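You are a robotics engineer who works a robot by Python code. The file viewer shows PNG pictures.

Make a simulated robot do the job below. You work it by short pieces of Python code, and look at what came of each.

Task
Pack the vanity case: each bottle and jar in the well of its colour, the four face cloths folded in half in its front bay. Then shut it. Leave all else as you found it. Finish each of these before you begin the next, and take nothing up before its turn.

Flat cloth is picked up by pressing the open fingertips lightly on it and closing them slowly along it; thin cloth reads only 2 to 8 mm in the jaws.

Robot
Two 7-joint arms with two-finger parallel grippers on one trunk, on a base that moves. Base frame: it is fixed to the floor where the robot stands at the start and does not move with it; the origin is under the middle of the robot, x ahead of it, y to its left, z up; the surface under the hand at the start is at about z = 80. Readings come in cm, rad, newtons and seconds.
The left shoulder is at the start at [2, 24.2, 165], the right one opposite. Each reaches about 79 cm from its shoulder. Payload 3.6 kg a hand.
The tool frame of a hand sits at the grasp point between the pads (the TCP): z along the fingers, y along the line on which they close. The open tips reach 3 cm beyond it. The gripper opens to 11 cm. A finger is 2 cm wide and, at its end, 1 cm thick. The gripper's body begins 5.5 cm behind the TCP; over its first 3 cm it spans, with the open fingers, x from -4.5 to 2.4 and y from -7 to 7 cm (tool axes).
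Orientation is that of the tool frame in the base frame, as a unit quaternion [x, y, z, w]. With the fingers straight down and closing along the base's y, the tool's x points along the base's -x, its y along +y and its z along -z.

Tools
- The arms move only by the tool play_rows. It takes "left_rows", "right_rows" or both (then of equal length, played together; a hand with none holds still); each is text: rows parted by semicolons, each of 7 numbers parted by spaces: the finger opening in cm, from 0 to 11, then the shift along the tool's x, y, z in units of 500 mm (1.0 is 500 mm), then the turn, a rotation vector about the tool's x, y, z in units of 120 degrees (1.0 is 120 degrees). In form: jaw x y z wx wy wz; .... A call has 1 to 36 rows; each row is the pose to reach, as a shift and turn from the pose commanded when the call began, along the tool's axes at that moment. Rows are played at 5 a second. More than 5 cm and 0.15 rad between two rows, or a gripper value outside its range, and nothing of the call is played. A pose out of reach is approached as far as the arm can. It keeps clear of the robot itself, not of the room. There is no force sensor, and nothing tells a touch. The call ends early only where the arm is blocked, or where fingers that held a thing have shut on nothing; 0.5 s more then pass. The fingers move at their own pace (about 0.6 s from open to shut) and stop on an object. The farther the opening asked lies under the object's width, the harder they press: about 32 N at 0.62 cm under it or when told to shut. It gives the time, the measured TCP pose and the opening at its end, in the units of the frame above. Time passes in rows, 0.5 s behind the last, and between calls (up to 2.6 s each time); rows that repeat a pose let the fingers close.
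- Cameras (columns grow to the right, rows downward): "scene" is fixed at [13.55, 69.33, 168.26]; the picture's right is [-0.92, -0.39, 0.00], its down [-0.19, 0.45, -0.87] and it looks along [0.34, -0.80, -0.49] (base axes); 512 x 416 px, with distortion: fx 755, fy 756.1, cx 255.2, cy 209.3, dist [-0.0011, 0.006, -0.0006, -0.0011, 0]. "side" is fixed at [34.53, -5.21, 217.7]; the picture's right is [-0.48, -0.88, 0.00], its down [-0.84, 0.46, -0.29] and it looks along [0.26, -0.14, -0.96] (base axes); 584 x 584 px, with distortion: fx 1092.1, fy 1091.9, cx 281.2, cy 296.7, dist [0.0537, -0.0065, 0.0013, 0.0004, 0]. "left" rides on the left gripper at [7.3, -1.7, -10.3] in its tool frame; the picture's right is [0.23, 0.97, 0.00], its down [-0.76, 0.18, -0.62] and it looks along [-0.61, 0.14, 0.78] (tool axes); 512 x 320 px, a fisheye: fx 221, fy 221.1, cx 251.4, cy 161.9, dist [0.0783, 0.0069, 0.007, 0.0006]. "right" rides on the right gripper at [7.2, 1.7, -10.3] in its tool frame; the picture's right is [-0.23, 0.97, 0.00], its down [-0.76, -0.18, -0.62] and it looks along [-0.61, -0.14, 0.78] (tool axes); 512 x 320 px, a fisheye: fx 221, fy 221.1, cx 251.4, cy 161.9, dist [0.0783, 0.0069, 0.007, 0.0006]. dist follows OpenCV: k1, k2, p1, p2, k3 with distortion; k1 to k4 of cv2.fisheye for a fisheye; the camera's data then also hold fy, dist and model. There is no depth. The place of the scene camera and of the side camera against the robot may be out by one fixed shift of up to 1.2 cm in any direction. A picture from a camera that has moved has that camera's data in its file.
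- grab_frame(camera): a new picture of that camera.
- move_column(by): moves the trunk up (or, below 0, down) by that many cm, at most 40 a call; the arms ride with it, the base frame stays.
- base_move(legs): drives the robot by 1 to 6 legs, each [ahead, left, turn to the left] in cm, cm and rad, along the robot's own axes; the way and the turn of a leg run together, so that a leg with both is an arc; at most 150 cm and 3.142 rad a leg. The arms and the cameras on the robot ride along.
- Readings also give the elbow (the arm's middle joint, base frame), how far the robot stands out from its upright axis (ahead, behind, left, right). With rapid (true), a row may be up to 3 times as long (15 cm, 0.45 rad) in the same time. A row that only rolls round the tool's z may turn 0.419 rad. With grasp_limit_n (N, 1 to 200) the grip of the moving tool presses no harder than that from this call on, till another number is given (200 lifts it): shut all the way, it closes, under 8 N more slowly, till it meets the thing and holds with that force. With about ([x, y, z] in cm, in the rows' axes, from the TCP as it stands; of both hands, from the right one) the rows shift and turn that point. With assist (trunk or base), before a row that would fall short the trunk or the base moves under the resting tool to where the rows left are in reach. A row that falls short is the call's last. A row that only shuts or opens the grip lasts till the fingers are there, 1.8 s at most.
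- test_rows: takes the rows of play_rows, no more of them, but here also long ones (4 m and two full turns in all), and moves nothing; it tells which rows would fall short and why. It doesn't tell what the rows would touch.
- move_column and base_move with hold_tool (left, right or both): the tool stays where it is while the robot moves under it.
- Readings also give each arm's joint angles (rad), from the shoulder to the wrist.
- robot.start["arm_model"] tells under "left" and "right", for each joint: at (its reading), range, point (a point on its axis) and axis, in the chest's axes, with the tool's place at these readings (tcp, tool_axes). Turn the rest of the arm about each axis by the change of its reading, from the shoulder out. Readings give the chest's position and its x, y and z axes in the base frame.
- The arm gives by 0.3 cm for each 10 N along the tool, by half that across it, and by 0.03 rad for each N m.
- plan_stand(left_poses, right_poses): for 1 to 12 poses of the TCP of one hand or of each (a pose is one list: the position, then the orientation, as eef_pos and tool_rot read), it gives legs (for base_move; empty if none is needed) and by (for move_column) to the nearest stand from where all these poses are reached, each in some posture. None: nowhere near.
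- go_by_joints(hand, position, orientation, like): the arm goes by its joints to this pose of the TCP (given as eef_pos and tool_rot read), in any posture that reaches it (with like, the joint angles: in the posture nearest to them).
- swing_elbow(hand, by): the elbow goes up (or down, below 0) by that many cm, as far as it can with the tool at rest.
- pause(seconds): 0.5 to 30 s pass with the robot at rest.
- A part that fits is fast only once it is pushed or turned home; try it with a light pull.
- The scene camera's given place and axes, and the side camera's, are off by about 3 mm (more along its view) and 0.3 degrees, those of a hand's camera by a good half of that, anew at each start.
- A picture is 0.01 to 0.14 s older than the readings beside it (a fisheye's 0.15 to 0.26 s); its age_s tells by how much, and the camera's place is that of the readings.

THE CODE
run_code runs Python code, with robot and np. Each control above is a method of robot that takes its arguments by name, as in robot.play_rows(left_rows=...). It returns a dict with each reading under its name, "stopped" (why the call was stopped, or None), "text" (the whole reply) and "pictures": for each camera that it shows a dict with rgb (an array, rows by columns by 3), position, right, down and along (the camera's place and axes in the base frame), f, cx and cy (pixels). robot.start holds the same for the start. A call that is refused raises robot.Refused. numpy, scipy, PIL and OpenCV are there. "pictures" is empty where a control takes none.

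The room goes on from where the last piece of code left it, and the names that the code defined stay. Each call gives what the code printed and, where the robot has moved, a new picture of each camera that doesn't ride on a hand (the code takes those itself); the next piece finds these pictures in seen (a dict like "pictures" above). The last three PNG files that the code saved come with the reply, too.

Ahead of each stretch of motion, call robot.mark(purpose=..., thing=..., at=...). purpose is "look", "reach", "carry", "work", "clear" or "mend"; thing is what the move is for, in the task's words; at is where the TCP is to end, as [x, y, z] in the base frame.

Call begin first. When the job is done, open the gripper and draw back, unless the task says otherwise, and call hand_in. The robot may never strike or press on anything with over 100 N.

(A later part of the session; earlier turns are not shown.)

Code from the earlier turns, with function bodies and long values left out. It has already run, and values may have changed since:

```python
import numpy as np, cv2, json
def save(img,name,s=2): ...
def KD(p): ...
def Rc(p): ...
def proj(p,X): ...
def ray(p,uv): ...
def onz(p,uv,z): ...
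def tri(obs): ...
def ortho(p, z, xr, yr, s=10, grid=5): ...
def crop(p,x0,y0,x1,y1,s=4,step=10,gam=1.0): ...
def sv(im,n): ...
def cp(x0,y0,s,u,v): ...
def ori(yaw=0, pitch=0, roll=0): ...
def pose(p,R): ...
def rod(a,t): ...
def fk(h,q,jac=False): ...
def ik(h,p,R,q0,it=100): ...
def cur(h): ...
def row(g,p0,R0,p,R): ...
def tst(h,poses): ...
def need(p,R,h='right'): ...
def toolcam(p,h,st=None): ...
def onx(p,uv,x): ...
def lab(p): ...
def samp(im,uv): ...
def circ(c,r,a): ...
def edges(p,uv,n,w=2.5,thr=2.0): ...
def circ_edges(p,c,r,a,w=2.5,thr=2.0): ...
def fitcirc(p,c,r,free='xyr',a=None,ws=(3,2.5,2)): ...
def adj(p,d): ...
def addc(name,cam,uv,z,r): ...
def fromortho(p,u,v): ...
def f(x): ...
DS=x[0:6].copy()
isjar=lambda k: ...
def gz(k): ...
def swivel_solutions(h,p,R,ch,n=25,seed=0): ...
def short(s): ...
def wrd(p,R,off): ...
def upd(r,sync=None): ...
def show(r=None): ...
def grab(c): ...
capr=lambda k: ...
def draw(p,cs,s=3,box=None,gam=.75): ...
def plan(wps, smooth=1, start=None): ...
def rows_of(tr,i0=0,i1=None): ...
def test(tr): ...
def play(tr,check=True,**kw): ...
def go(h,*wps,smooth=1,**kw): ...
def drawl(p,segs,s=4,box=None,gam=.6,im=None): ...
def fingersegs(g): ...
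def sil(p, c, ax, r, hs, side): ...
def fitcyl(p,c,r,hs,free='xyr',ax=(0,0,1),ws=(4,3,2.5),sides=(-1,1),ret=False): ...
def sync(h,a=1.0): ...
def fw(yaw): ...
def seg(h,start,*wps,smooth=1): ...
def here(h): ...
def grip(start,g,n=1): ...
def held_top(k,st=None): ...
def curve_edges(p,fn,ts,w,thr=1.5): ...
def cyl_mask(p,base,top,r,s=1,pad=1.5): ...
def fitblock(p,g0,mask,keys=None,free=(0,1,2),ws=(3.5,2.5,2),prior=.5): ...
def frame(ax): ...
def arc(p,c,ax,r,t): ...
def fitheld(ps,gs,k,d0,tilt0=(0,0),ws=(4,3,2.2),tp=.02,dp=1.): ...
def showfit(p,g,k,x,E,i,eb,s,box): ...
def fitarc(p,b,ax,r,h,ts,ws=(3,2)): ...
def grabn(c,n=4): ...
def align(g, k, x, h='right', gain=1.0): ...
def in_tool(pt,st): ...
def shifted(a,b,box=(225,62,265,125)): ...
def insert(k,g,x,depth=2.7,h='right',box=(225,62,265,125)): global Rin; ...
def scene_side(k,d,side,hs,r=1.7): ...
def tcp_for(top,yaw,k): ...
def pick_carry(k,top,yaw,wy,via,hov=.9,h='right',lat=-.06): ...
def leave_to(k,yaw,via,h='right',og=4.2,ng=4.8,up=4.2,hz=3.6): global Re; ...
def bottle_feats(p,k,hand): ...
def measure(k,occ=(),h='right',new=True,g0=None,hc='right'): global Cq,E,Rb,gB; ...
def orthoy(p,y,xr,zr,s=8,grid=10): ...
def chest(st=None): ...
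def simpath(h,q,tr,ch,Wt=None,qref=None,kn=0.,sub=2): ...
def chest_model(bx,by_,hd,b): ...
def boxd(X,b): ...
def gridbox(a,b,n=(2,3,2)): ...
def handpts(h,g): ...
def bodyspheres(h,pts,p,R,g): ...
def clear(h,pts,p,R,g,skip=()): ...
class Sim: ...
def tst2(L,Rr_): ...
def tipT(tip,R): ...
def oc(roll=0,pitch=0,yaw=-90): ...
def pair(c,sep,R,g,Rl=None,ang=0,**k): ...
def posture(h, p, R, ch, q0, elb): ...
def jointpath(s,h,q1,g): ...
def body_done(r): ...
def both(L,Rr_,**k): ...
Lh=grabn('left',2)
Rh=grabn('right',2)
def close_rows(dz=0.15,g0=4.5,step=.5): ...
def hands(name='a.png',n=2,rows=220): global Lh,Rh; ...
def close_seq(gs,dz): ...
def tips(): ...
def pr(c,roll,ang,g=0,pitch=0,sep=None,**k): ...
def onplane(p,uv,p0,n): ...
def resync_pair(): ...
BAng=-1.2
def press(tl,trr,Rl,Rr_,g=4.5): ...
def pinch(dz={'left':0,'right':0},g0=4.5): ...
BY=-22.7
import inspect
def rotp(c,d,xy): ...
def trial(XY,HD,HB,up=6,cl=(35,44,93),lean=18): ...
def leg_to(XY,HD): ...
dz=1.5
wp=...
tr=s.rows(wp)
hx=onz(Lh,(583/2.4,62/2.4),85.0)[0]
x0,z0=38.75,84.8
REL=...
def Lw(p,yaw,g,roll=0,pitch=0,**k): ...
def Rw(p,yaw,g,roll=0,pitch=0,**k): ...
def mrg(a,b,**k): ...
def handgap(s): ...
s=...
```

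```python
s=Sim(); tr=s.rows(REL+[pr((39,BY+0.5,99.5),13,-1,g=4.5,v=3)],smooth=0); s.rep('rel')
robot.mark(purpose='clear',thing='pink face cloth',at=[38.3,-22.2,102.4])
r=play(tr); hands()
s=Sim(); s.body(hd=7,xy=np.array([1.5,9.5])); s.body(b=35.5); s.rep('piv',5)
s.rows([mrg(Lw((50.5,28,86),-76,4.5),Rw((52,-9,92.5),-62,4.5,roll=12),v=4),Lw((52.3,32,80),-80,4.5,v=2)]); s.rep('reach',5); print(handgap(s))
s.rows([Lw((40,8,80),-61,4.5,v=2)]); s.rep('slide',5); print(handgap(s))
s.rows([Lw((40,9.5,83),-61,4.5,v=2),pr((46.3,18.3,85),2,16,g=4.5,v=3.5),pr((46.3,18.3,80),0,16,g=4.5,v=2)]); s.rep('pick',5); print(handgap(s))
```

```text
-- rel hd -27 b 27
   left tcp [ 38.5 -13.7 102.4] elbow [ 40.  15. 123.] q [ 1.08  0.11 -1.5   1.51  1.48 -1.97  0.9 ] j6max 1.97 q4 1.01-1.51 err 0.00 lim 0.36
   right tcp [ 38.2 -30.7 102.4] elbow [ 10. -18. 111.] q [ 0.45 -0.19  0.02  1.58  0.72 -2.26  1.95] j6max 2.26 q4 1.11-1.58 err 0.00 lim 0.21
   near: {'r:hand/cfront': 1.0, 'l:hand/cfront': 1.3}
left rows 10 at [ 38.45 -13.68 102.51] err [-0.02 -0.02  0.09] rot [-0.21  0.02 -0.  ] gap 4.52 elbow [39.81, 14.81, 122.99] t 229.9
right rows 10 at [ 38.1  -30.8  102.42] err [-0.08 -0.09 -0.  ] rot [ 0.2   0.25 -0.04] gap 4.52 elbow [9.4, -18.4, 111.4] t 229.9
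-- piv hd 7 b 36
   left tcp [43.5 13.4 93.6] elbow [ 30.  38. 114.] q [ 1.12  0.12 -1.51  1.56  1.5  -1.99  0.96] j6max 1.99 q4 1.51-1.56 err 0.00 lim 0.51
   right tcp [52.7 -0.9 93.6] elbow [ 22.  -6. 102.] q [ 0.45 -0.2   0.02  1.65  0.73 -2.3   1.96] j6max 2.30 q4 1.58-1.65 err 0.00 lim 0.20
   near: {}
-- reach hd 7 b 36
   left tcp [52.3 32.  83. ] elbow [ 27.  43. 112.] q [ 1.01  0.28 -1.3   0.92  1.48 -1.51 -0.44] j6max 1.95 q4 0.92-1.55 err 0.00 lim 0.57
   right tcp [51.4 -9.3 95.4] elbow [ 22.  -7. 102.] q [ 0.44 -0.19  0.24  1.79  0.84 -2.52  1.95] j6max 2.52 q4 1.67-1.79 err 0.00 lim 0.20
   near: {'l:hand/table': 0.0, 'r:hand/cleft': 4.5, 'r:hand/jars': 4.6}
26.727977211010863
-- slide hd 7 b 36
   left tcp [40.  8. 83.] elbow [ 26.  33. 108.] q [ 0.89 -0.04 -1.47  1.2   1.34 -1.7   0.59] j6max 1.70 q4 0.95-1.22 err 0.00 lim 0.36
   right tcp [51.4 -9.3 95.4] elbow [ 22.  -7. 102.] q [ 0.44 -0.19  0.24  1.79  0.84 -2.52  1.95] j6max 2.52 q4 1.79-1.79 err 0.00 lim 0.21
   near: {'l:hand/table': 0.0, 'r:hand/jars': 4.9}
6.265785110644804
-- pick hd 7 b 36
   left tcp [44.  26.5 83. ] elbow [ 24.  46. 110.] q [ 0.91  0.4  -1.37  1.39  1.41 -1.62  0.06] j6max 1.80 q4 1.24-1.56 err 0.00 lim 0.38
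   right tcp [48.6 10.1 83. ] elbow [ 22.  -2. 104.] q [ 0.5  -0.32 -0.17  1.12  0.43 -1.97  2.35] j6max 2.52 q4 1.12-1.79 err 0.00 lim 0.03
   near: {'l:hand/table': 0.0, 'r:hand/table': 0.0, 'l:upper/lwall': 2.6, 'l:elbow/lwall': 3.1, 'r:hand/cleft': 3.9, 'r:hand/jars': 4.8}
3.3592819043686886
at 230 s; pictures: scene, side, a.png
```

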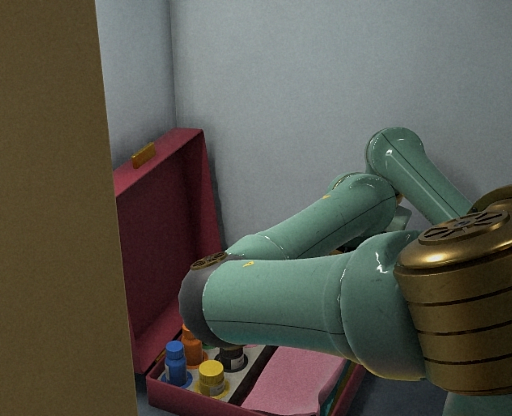

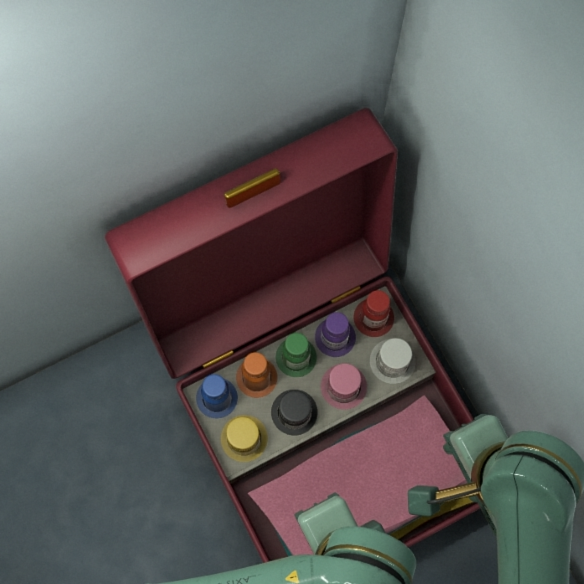

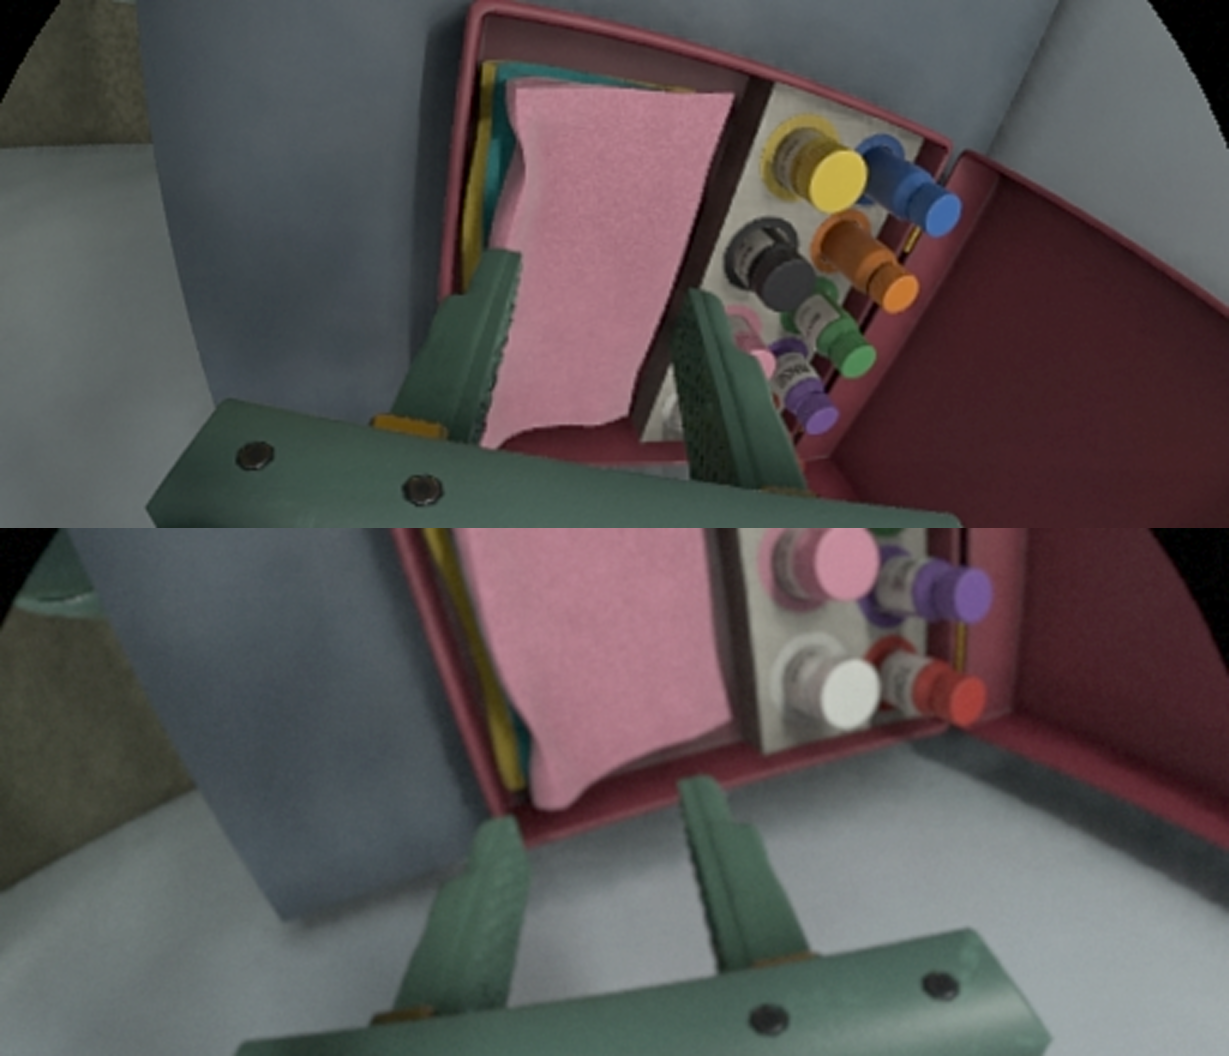

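```python
robot.mark(purpose='reach',thing='white face cloth, its near corner',at=[52.3,32.0,83.0])
r=robot.base_move(legs=[leg_to((1.3,8.8),7.5)]); body_done(r)
r=robot.move_column(by=-8.8); body_done(r)
s=Sim(); print(tips())
tr=s.rows([mrg(Lw((50.5,28,86.5),-76,4.5),Rw((52,-9,92.8),-62,4.5,roll=13),v=4),Lw((52.3,32,82.2),-80,4.5,v=2.2),Lw((52.3,32,82.2),-80,4.5,n=1)]); s.rep('reach',5); print(test(tr))
hands(rows=320)
```

```text
body: hd 7.7 b 26.8 chest [  2.41   8.97 138.51] xy [1.14, 8.59, 0.134] L [43.23, 13.19, 102.49] [28.28, 37.41, 123.01] 4.52 R [52.61, -1.08, 102.5] [22.48, -9.29, 111.1] 4.52 None []
body: hd 7.7 b 35.6 chest [  3.82   9.17 129.66] xy [1.14, 8.58, 0.134] L [43.22, 13.15, 93.79] [30.42, 38.0, 115.61] 4.52 R [52.64, -1.1, 93.77] [22.7, -8.91, 101.6] 4.52 None []
[array([43.79, 13.52, 90.87]), array([53.2 , -0.72, 90.85])]
-- reach hd 8 b 36
   left tcp [52.3 32.  85.2] elbow [ 28.  44. 114.] q [ 1.08  0.32 -1.38  0.98  1.57 -1.53 -0.41] j6max 1.87 q4 0.98-1.56 err 0.00 lim 0.57
   right tcp [51.4 -9.3 95.7] elbow [ 22. -10. 101.] q [ 0.42 -0.1   0.15  1.81  0.97 -2.54  2.09] j6max 2.54 q4 1.67-1.81 err 0.00 lim 0.29
   near: {'l:hand/table': 2.2, 'r:hand/cleft': 4.7, 'r:hand/jars': 4.8}
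every row is in reach
at 235 s; pictures: scene, side, a.png
```

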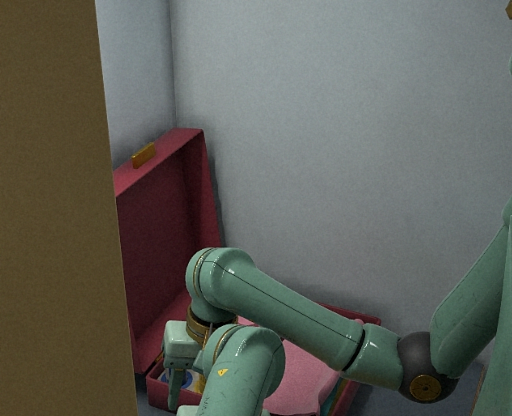

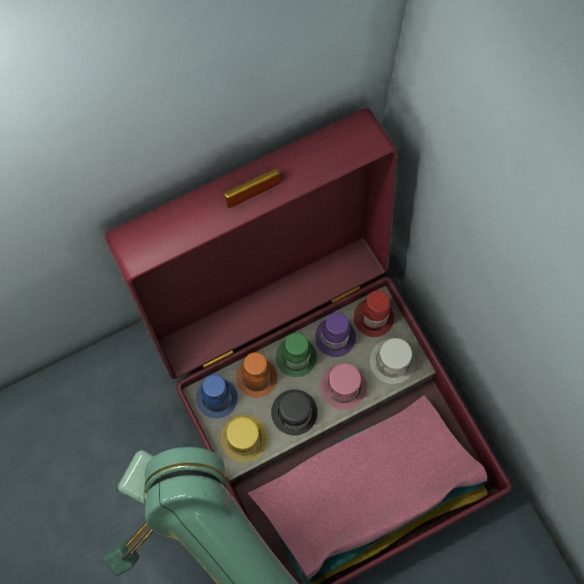

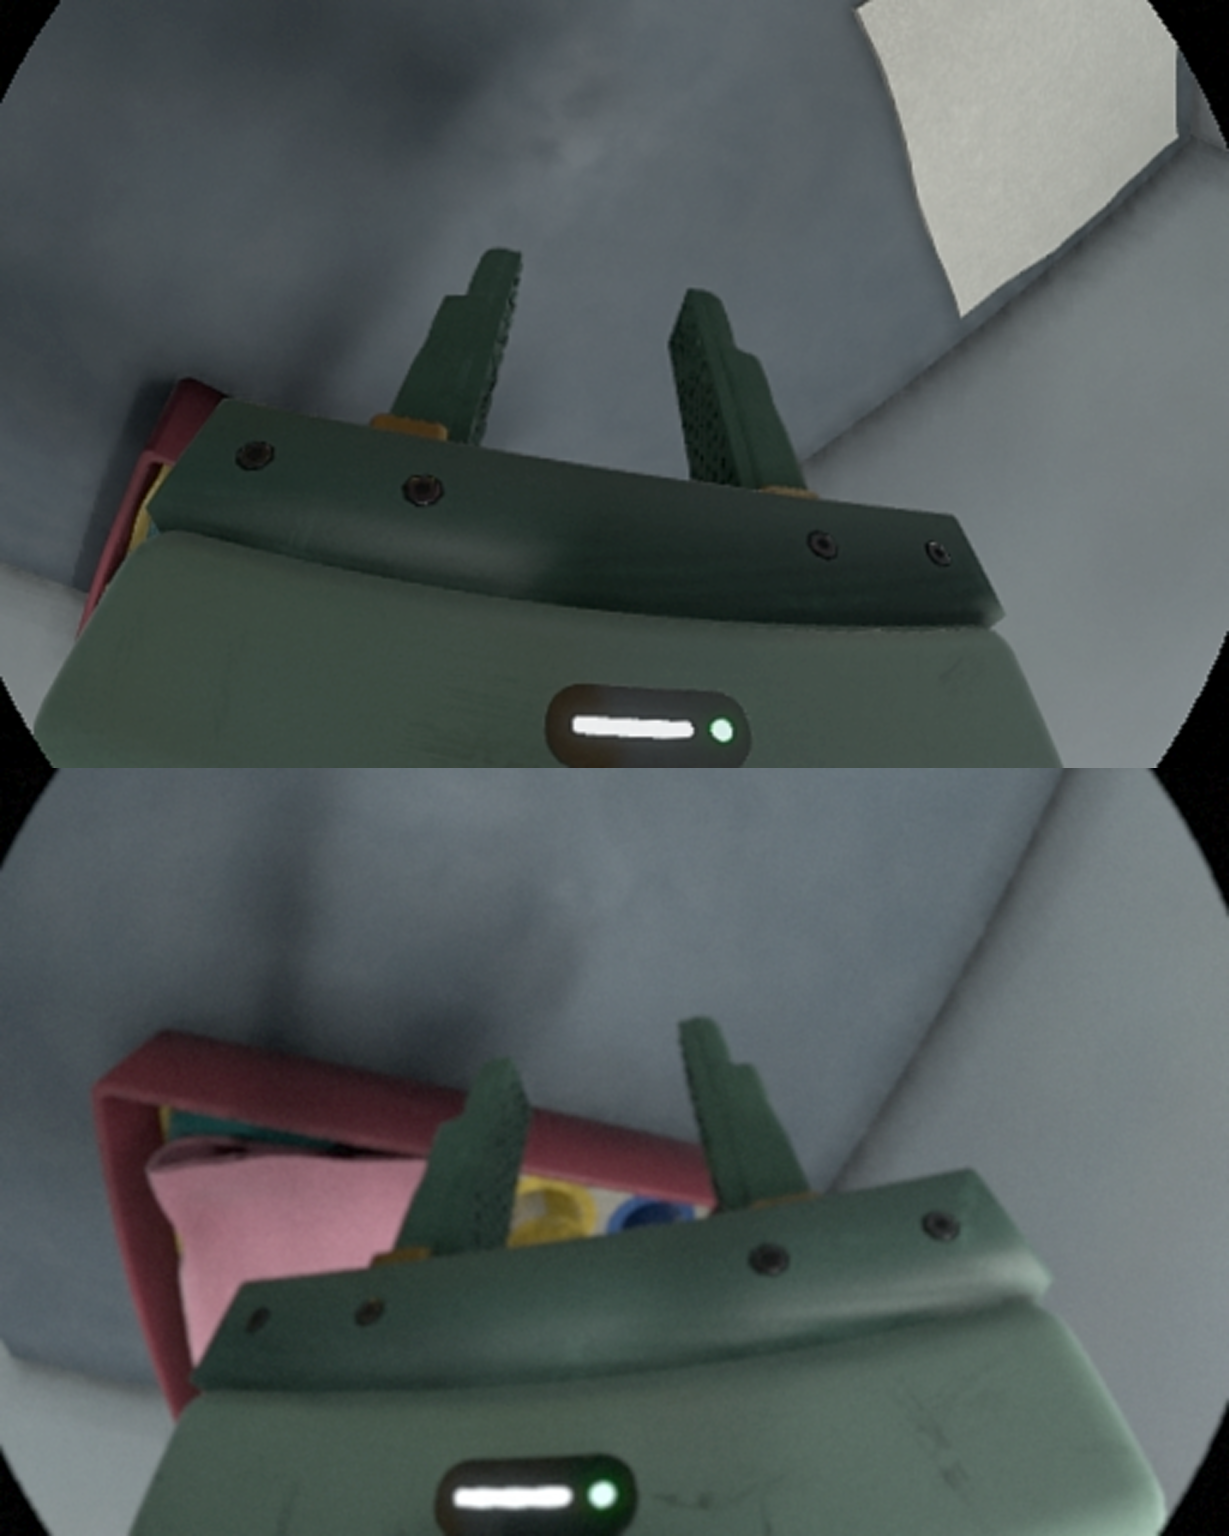

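```python
for uv in [(858,10),(961,317),(1178,137)]: print(onz(Lh,(uv[0]/2.4,uv[1]/2.4),80.3))
s=Sim()
RP=Rw((52.5,-8.5,92.5),-60,4.5,roll=15)
tr=s.rows([mrg(Lw((51.3,28.5,86),-76,4.0),RP,v=4),Lw((53,32.2,82.0),-80,4.0,v=2.2),Lw((53,32.2,80.7),-80,4.0,v=1.0),Lw((53,32.2,79.9),-80,4.0,v=0.45),Lw((53,32.2,79.9),-80,4.0,n=1)]); s.rep('reach',5)
r=play(tr); hands()
sv(ortho(Lh,80.3,(40,78),(20,58),s=16),'b.png')
```

```text
[47.9  29.51 80.3 ]
[72.56 27.87 80.3 ]
[74.22 53.02 80.3 ]
-- reach hd 8 b 36
   left tcp [53.  32.2 82.9] elbow [ 28.  42. 113.] q [ 1.07  0.25 -1.38  0.81  1.54 -1.45 -0.52] j6max 1.87 q4 0.81-1.56 err 0.00 lim 0.57
   right tcp [51.8 -8.9 95.4] elbow [ 22. -11. 101.] q [ 0.41 -0.06  0.12  1.81  0.97 -2.46  2.04] j6max 2.46 q4 1.67-1.81 err 0.00 lim 0.29
   near: {'l:hand/table': -0.1, 'r:hand/jars': 4.4, 'r:hand/cleft': 4.5}
left rows 13 at [53.04 32.21 83.05] err [0.04 0.01 0.15] rot [-0.19  0.31 -0.18] gap 3.99 elbow [28.0, 41.31, 112.79] t 238.1
right rows 13 at [51.86 -8.87 95.31] err [ 0.03  0.02 -0.09] rot [ 0.01  0.03 -0.  ] gap 4.52 elbow [21.51, -11.3, 100.68] t 238.1
at 238 s; pictures: scene, side, a.png, b.png
```

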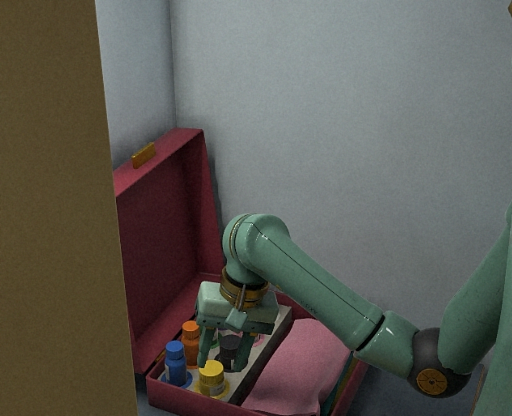

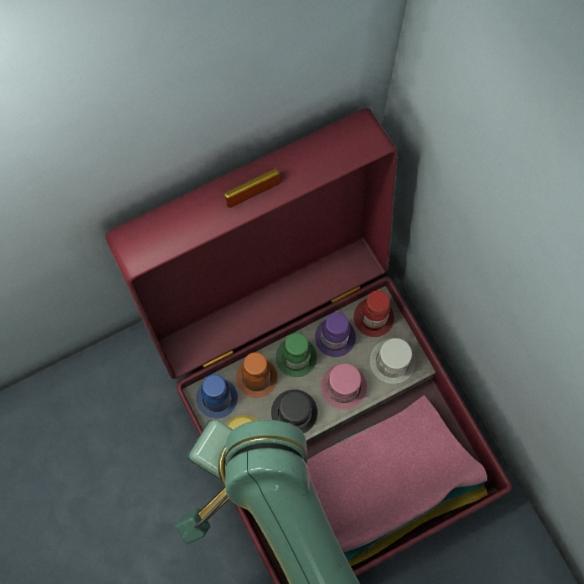

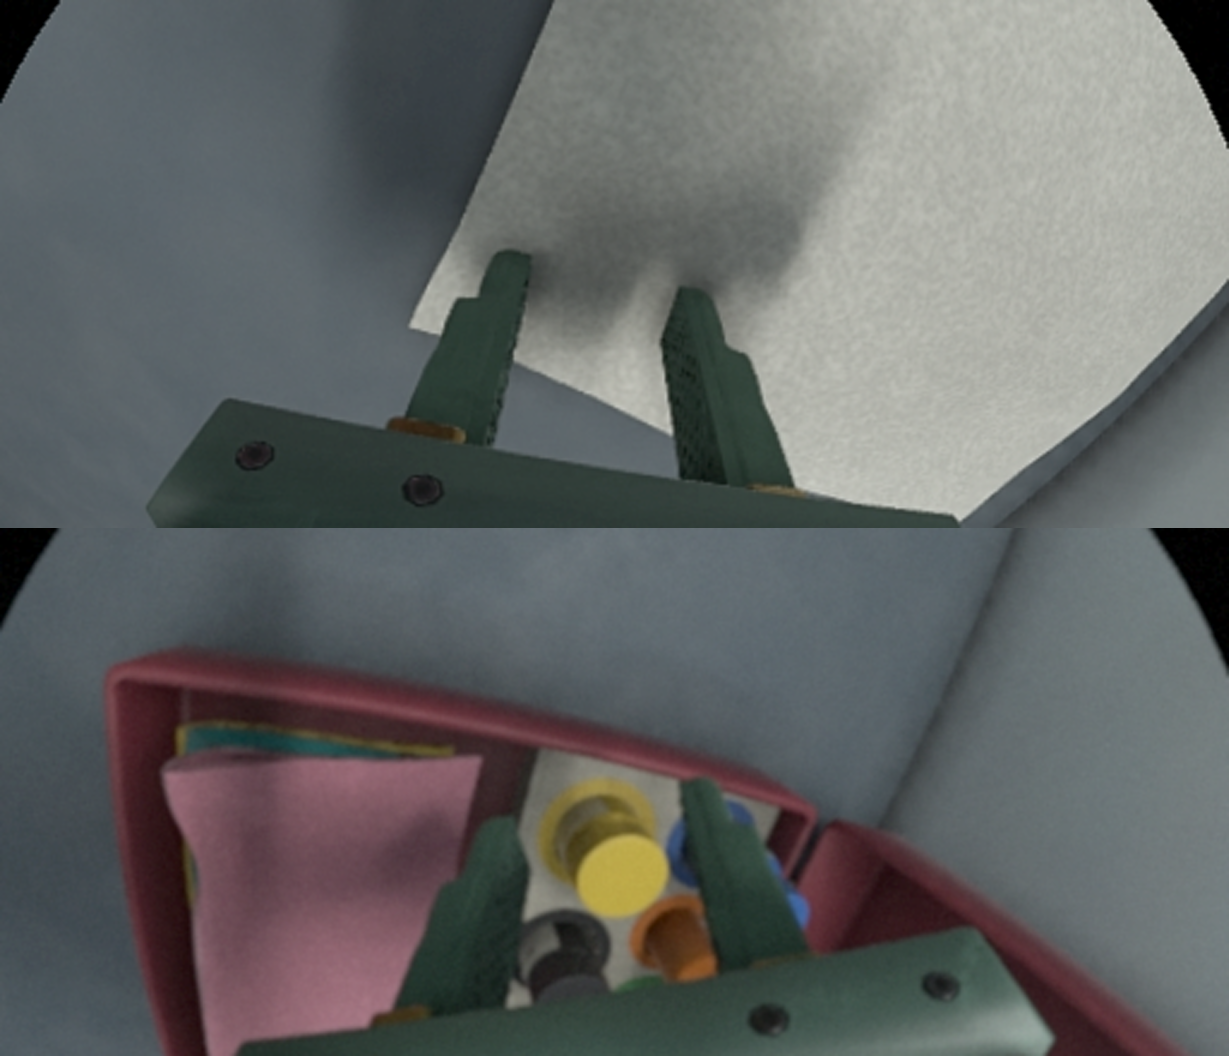

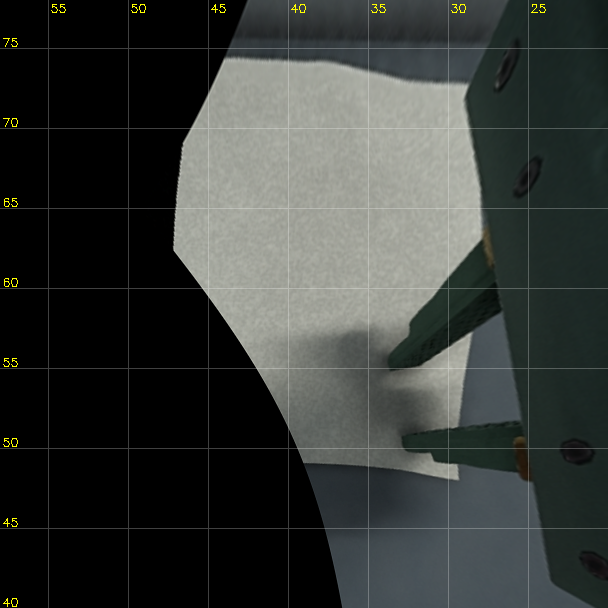

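```python
robot.mark(purpose='work',thing='white face cloth: slide it clear of the wall so both hands fit',at=[40.5,8.5,82.9])
s=Sim()
tr=s.rows([Lw((52.8,31.8,79.8),-79.7,4.0,n=1),Lw((49,24.5,79.8),-74,4.0,v=1.5)],smooth=0); s.rep('slide',3)
r=play(tr); hands()
```

```text
-- slide hd 8 b 36
   left tcp [49.  24.5 82.8] elbow [ 27.  41. 112.] q [ 1.02  0.23 -1.43  1.06  1.48 -1.52 -0.11] j6max 1.52 q4 0.82-1.06 err 0.00 lim 0.63
   right tcp [51.8 -8.9 95.4] elbow [ 22. -11. 101.] q [ 0.41 -0.07  0.12  1.81  0.97 -2.45  2.03] j6max 2.45 q4 1.81-1.81 err 0.00 lim 0.33
   near: {'l:hand/table': -0.2}
left rows 7 at [49.29 24.84 83.05] err [0.29 0.34 0.25] rot [ 0.53 -0.25 -0.15] gap 3.88 elbow [27.29, 40.91, 111.5] t 239.8
at 240 s; pictures: scene, side, a.png
```

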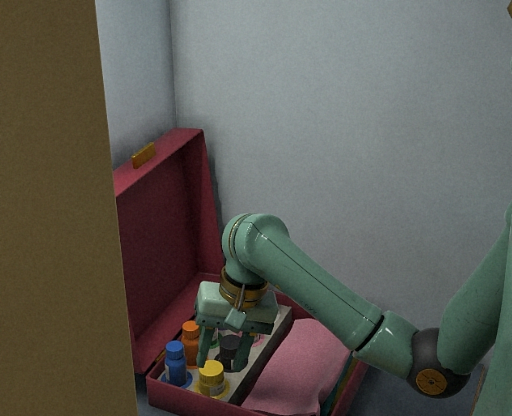

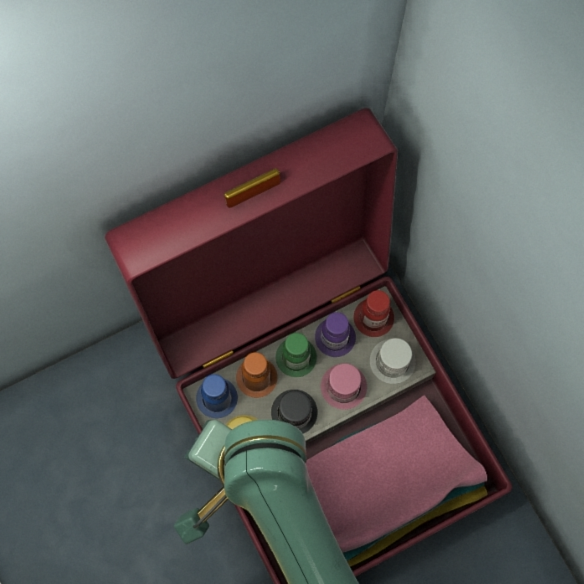

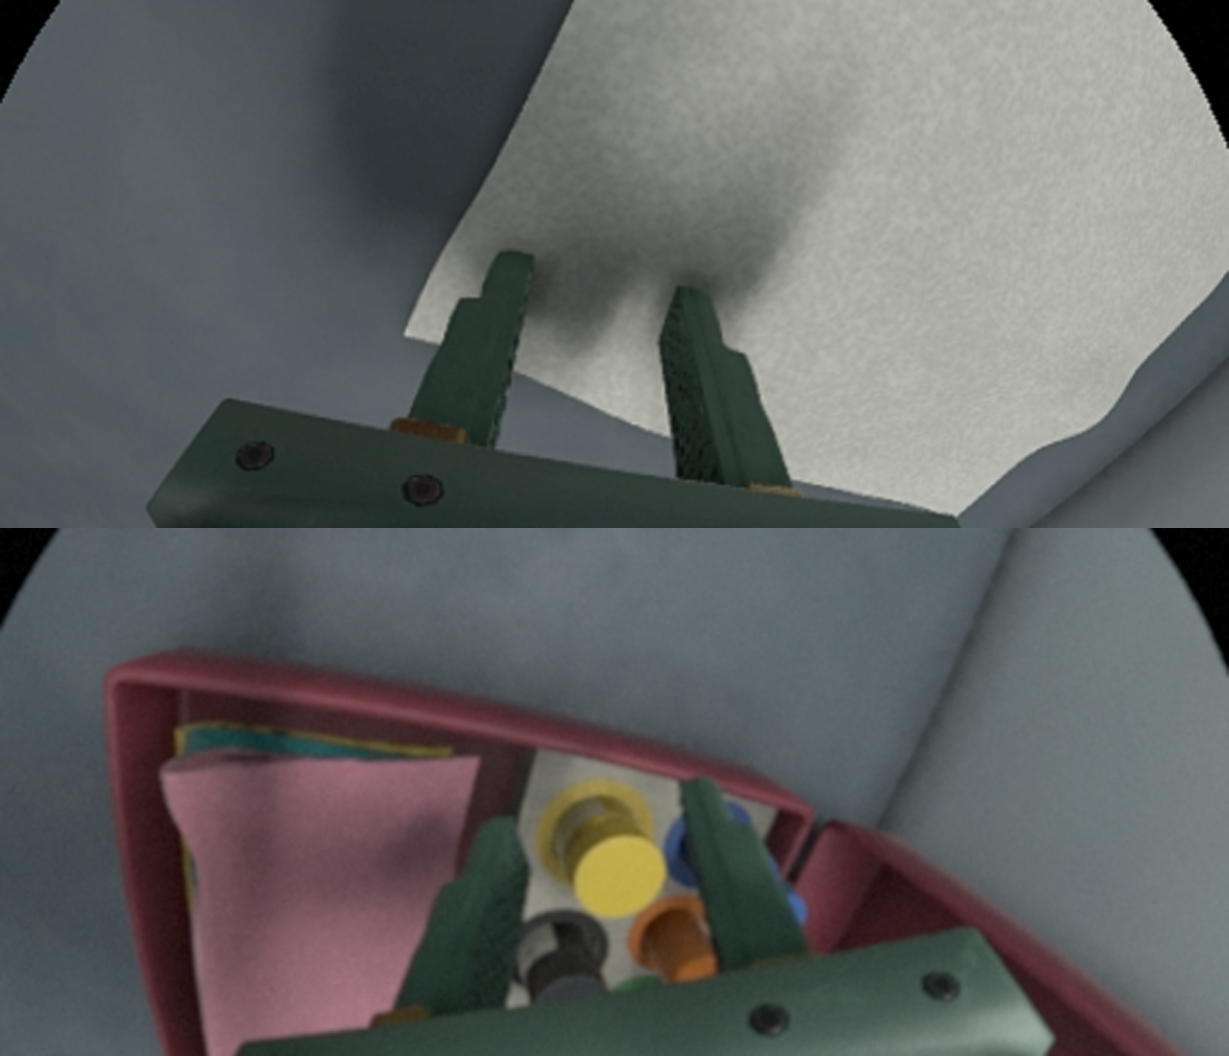

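```python
s=Sim()
tr=s.rows([Lw((39.5,8.8,79.85),-69,4.0,v=1.6),Lw((39.5,8.8,79.9),-69,4.0,n=1)],smooth=0); s.rep('slide',3); print(handgap(s))
r=play(tr); hands()
ps=adj(grabn('side',2),DS)
sv(np.hstack([ortho(Lh,80.3,(25,70),(-5,42),s=12),ortho(ps,80.3,(25,70),(-5,42),s=12)]),'b.png')
```

```text
-- slide hd 8 b 36
   left tcp [39.5  8.8 82.9] elbow [ 27.  34. 109.] q [ 0.94 -0.   -1.55  1.24  1.39 -1.65  0.46] j6max 1.65 q4 1.10-1.24 err 0.00 lim 0.40
   right tcp [51.8 -8.9 95.4] elbow [ 22. -11. 101.] q [ 0.41 -0.07  0.12  1.81  0.97 -2.46  2.03] j6max 2.46 q4 1.81-1.81 err 0.00 lim 0.33
   near: {'l:hand/table': -0.2}
7.224671432388297
left rows 13 at [39.84  9.09 83.07] err [0.34 0.29 0.17] rot [ 0.44 -0.17 -0.22] gap 3.88 elbow [26.79, 33.61, 109.5] t 242.6
at 243 s; pictures: scene, side, a.png, b.png
```

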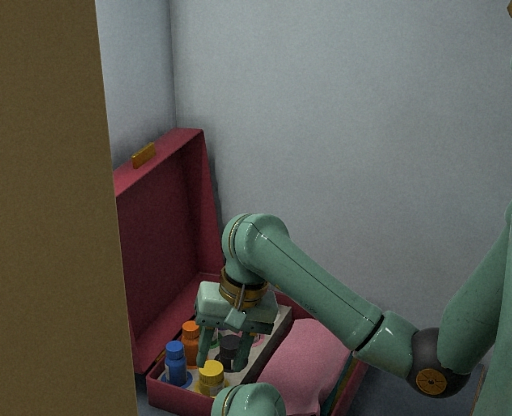

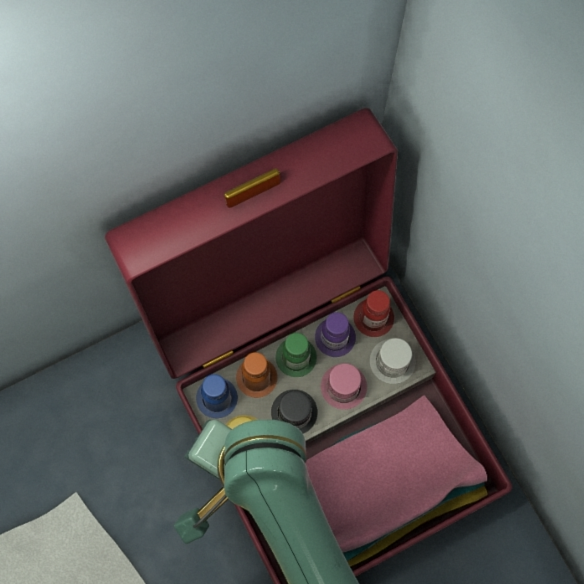

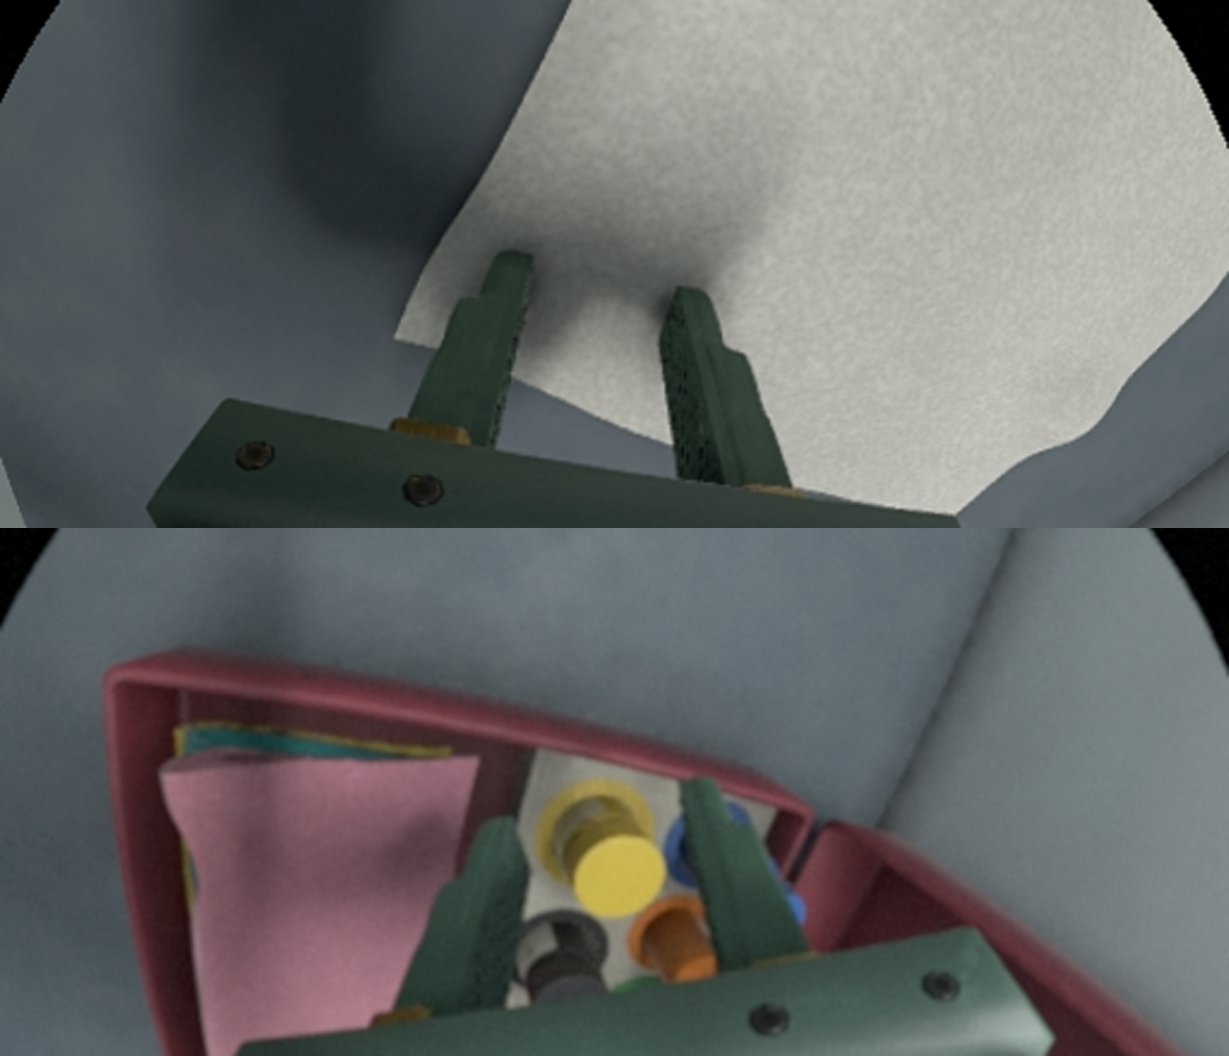

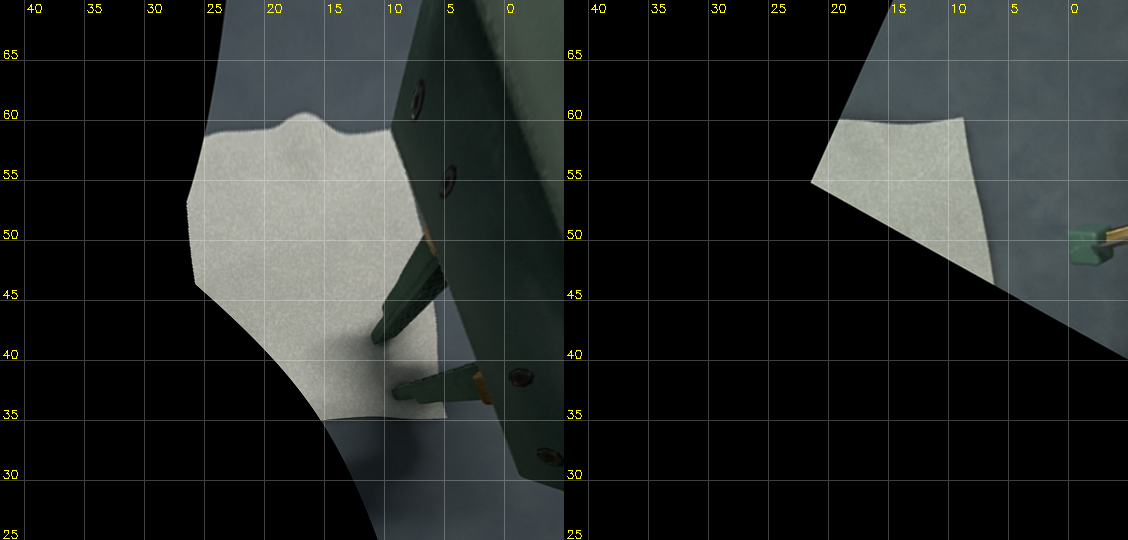

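```python
SEP=17.0
s=Sim()
wp=[Lw((39.8,9.2,82.2),-70,4.2,v=1.5),
    mrg(Lw((43.5,21,84.5),-80,4.5),Rw((51,1,89.5),-74,4.5,roll=7),v=3.2),
    pr((46.9,18.3,84.3),1,4.5,g=4.5,v=3.0),pr((46.8,18.8,82),0,4.5,g=4.5,v=1.6),pr((46.8,18.8,82),0,4.5,g=4.5,n=1)]
tr=plan(wp)
s2=Sim(); mg=99
for i in range(len(tr['left'])):
    s2.run({h:tr[h][i:i+1] for h in tr}); mg=min(mg,handgap(s2))
print('min hand gap',mg); s2.rep('hover',4); print(test(tr))
s2.rows([pr((46.8,18.8,80),0,4.5,g=4.5,v=2)]); s2.rep('press',4)
s2.rows([pr((46.8,18.8,86),5,6,v=2),pr((47,14,92.5),17,20,v=2.4)]); s2.rep('lift',4)
s2.body(b=27.5); s2.body(hd=-28); s2.rep('piv',4)
s2.rows([pr((48.5,BY,99),17,BAng,v=2),pr((48.5,BY,95),17,BAng,v=2)]); s2.rep('over')
```

```text
min hand gap 3.3137684209305247
-- hover hd 8 b 36
   left tcp [46.1 27.3 85. ] elbow [ 26.  46. 112.] q [ 1.02  0.4  -1.43  1.33  1.51 -1.59 -0.19] j6max 1.71 q4 1.27-1.46 err 0.00 lim 0.41
   right tcp [47.5 10.3 85. ] elbow [ 21.  -2. 103.] q [ 0.46 -0.33 -0.19  1.24  0.49 -2.09  2.62] j6max 2.46 q4 1.24-1.81 err 0.00 lim 0.05
   near: {'l:hand/table': 0.6, 'r:hand/table': 2.0, 'l:upper/lwall': 3.9}
every row is in reach
-- press hd 8 b 36
   left tcp [46.1 27.3 83. ] elbow [ 25.  45. 111.] q [ 0.99  0.37 -1.44  1.27  1.47 -1.54 -0.24] j6max 1.57 q4 1.27-1.30 err 0.00 lim 0.77
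   right tcp [47.5 10.3 83. ] elbow [ 22.  -3. 103.] q [ 0.47 -0.3  -0.22  1.17  0.48 -2.    2.6 ] j6max 2.05 q4 1.17-1.20 err 0.00 lim 0.08
   near: {'l:hand/table': 0.0, 'r:hand/table': 0.0}
-- lift hd 8 b 36
   left tcp [43.3 21.7 95.4] elbow [ 27.  47. 115.] q [ 1.15  0.41 -1.51  1.83  1.42 -1.91  0.68] j6max 1.91 q4 1.32-1.83 err 0.00 lim 0.68
   right tcp [49.1  5.7 95.4] elbow [ 19.  -5. 101.] q [ 0.36 -0.26 -0.21  1.78  0.63 -2.28  2.35] j6max 2.28 q4 1.22-1.78 err 0.00 lim 0.05
   near: {'l:hand/table': 0.9, 'r:hand/table': 0.9, 'l:upper/lwall': 2.0, 'l:elbow/lwall': 2.5}
-- piv hd -28 b 28
   left tcp [ 42.9  -5.2 103.5] elbow [ 43.  25. 124.] q [ 1.13  0.4  -1.51  1.78  1.42 -1.88  0.63] j6max 1.91 q4 1.78-1.83 err 0.00 lim 0.68
   right tcp [ 38.3 -21.6 103.5] elbow [  8. -13. 110.] q [ 0.36 -0.24 -0.2   1.72  0.63 -2.25  2.35] j6max 2.28 q4 1.72-1.77 err 0.00 lim 0.14
   near: {'l:upper/lwall': 3.7}
-- over hd -28 b 28
   left tcp [ 47.8 -14.2  97.9] elbow [ 39.  14. 123.] q [ 1.1   0.02 -1.48  1.05  1.29 -1.65  0.5 ] j6max 1.87 q4 1.05-1.74 err 0.00 lim 0.43
   right tcp [ 47.4 -31.2  97.9] elbow [ 14. -23. 116.] q [ 0.78 -0.03 -0.26  0.93  0.71 -1.64  1.82] j6max 2.23 q4 0.93-1.68 err 0.00 lim 0.17
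   near: {}
at 243 s; pictures: scene, side
```

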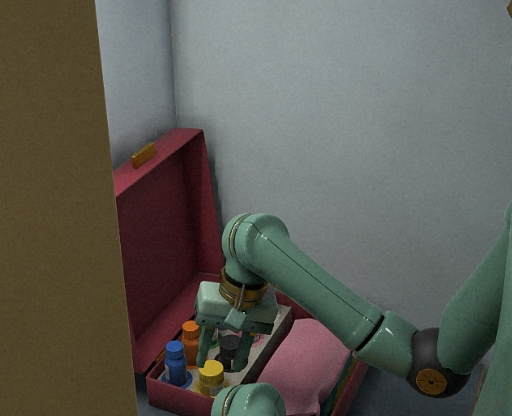

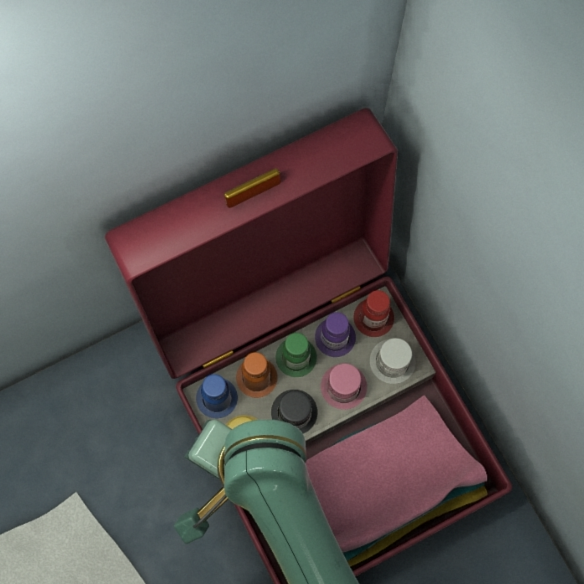

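```python
robot.mark(purpose='reach',thing='white face cloth, its midline',at=[46.8,18.8,83.0])
r=play(tr); hands()
ps=adj(grabn('side',2),DS)
sv(np.hstack([ortho(Lh,80.25,(28,66),(0,38),s=16),ortho(Rh,80.5,(28,66),(0,38),s=16)]),'b.png'); print(tips())
```

```text
left rows 13 at [46.14 27.26 84.88] err [ 0.01 -0.01 -0.12] rot [ 0.   0.  -0.2] gap 4.48 elbow [25.61, 45.79, 112.1] t 245.6
right rows 13 at [47.51 10.33 84.88] err [ 0.04  0.   -0.12] rot [ 0.    0.   -0.13] gap 4.52 elbow [23.1, -5.31, 102.91] t 245.6
[array([46.13, 27.27, 82.  ]), array([47.47, 10.33, 82.  ])]
at 246 s; pictures: scene, side, a.png, b.png
```

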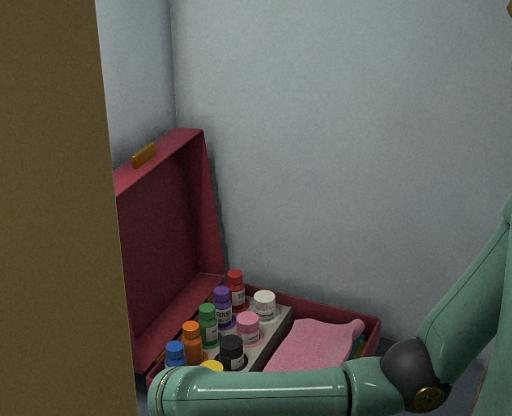

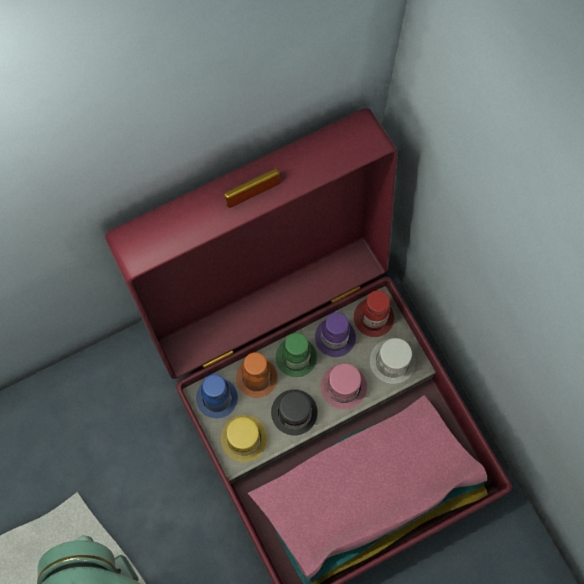

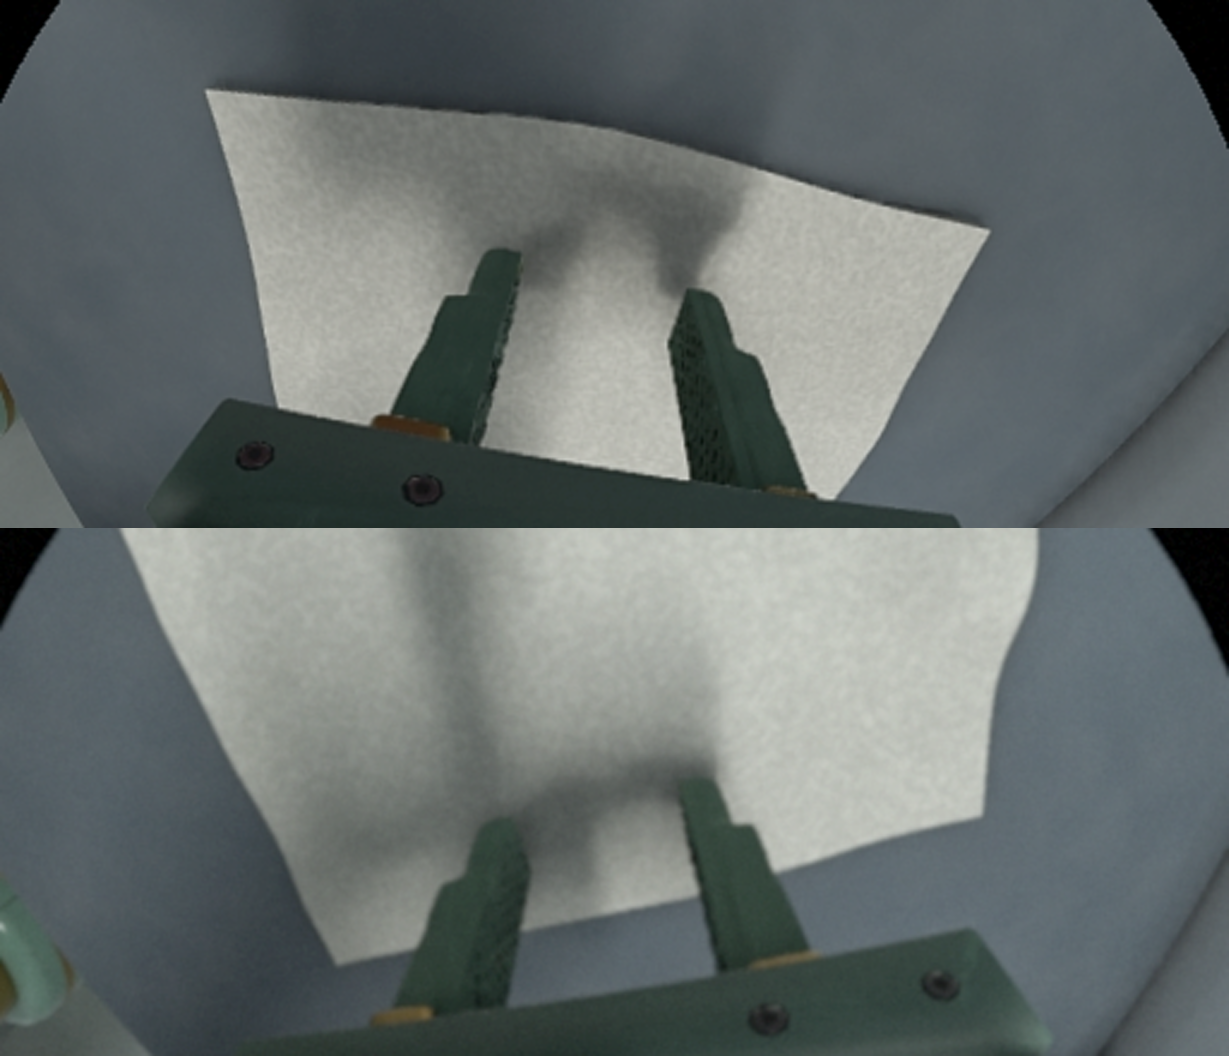

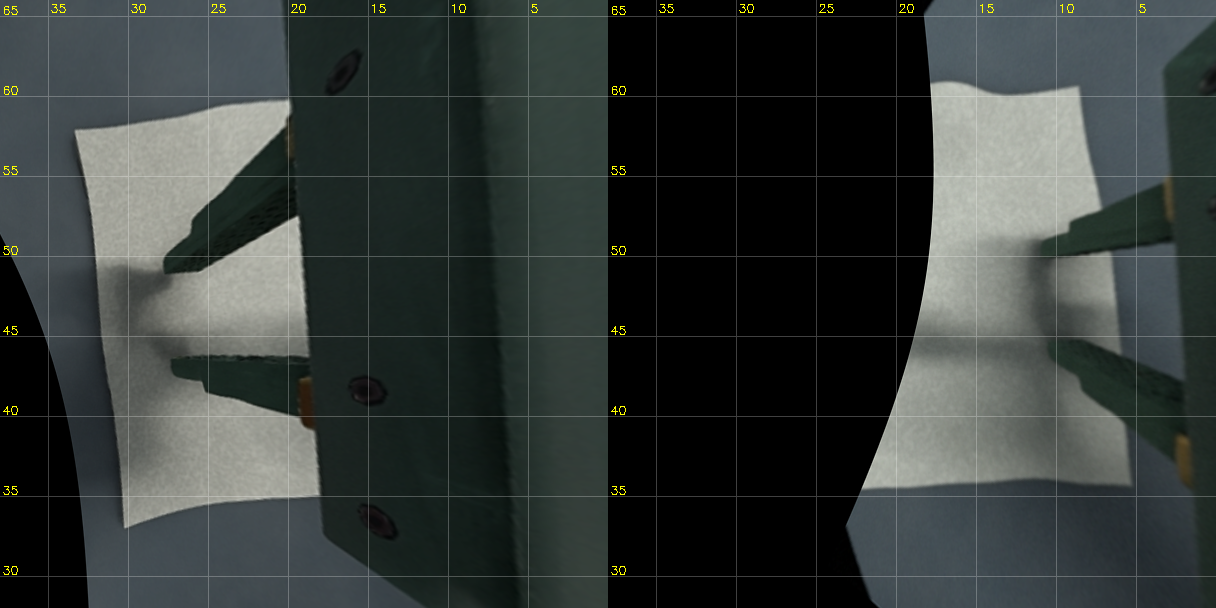

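```python
R0=oc(0,0,-90+6.8)
d=press((46.05,27.5,79.85),(47.95,10.55,80.2),R0,R0); print(d)
```

```text
left rows 5 at [46.04 27.47 83.02] err [-0.01 -0.03  0.17] rot [ 0.16  0.01 -0.31] gap 4.48 elbow [25.29, 45.11, 111.29] t 246.9
right rows 5 at [47.98 10.54 83.37] err [ 0.03 -0.01  0.17] rot [-0.24 -0.1  -0.15] gap 4.52 elbow [24.01, -5.5, 103.39] t 246.9
{'left': np.float64(0.29000000000000625), 'right': np.float64(0.29000000000000625)}
at 247 s; pictures: scene, side
```

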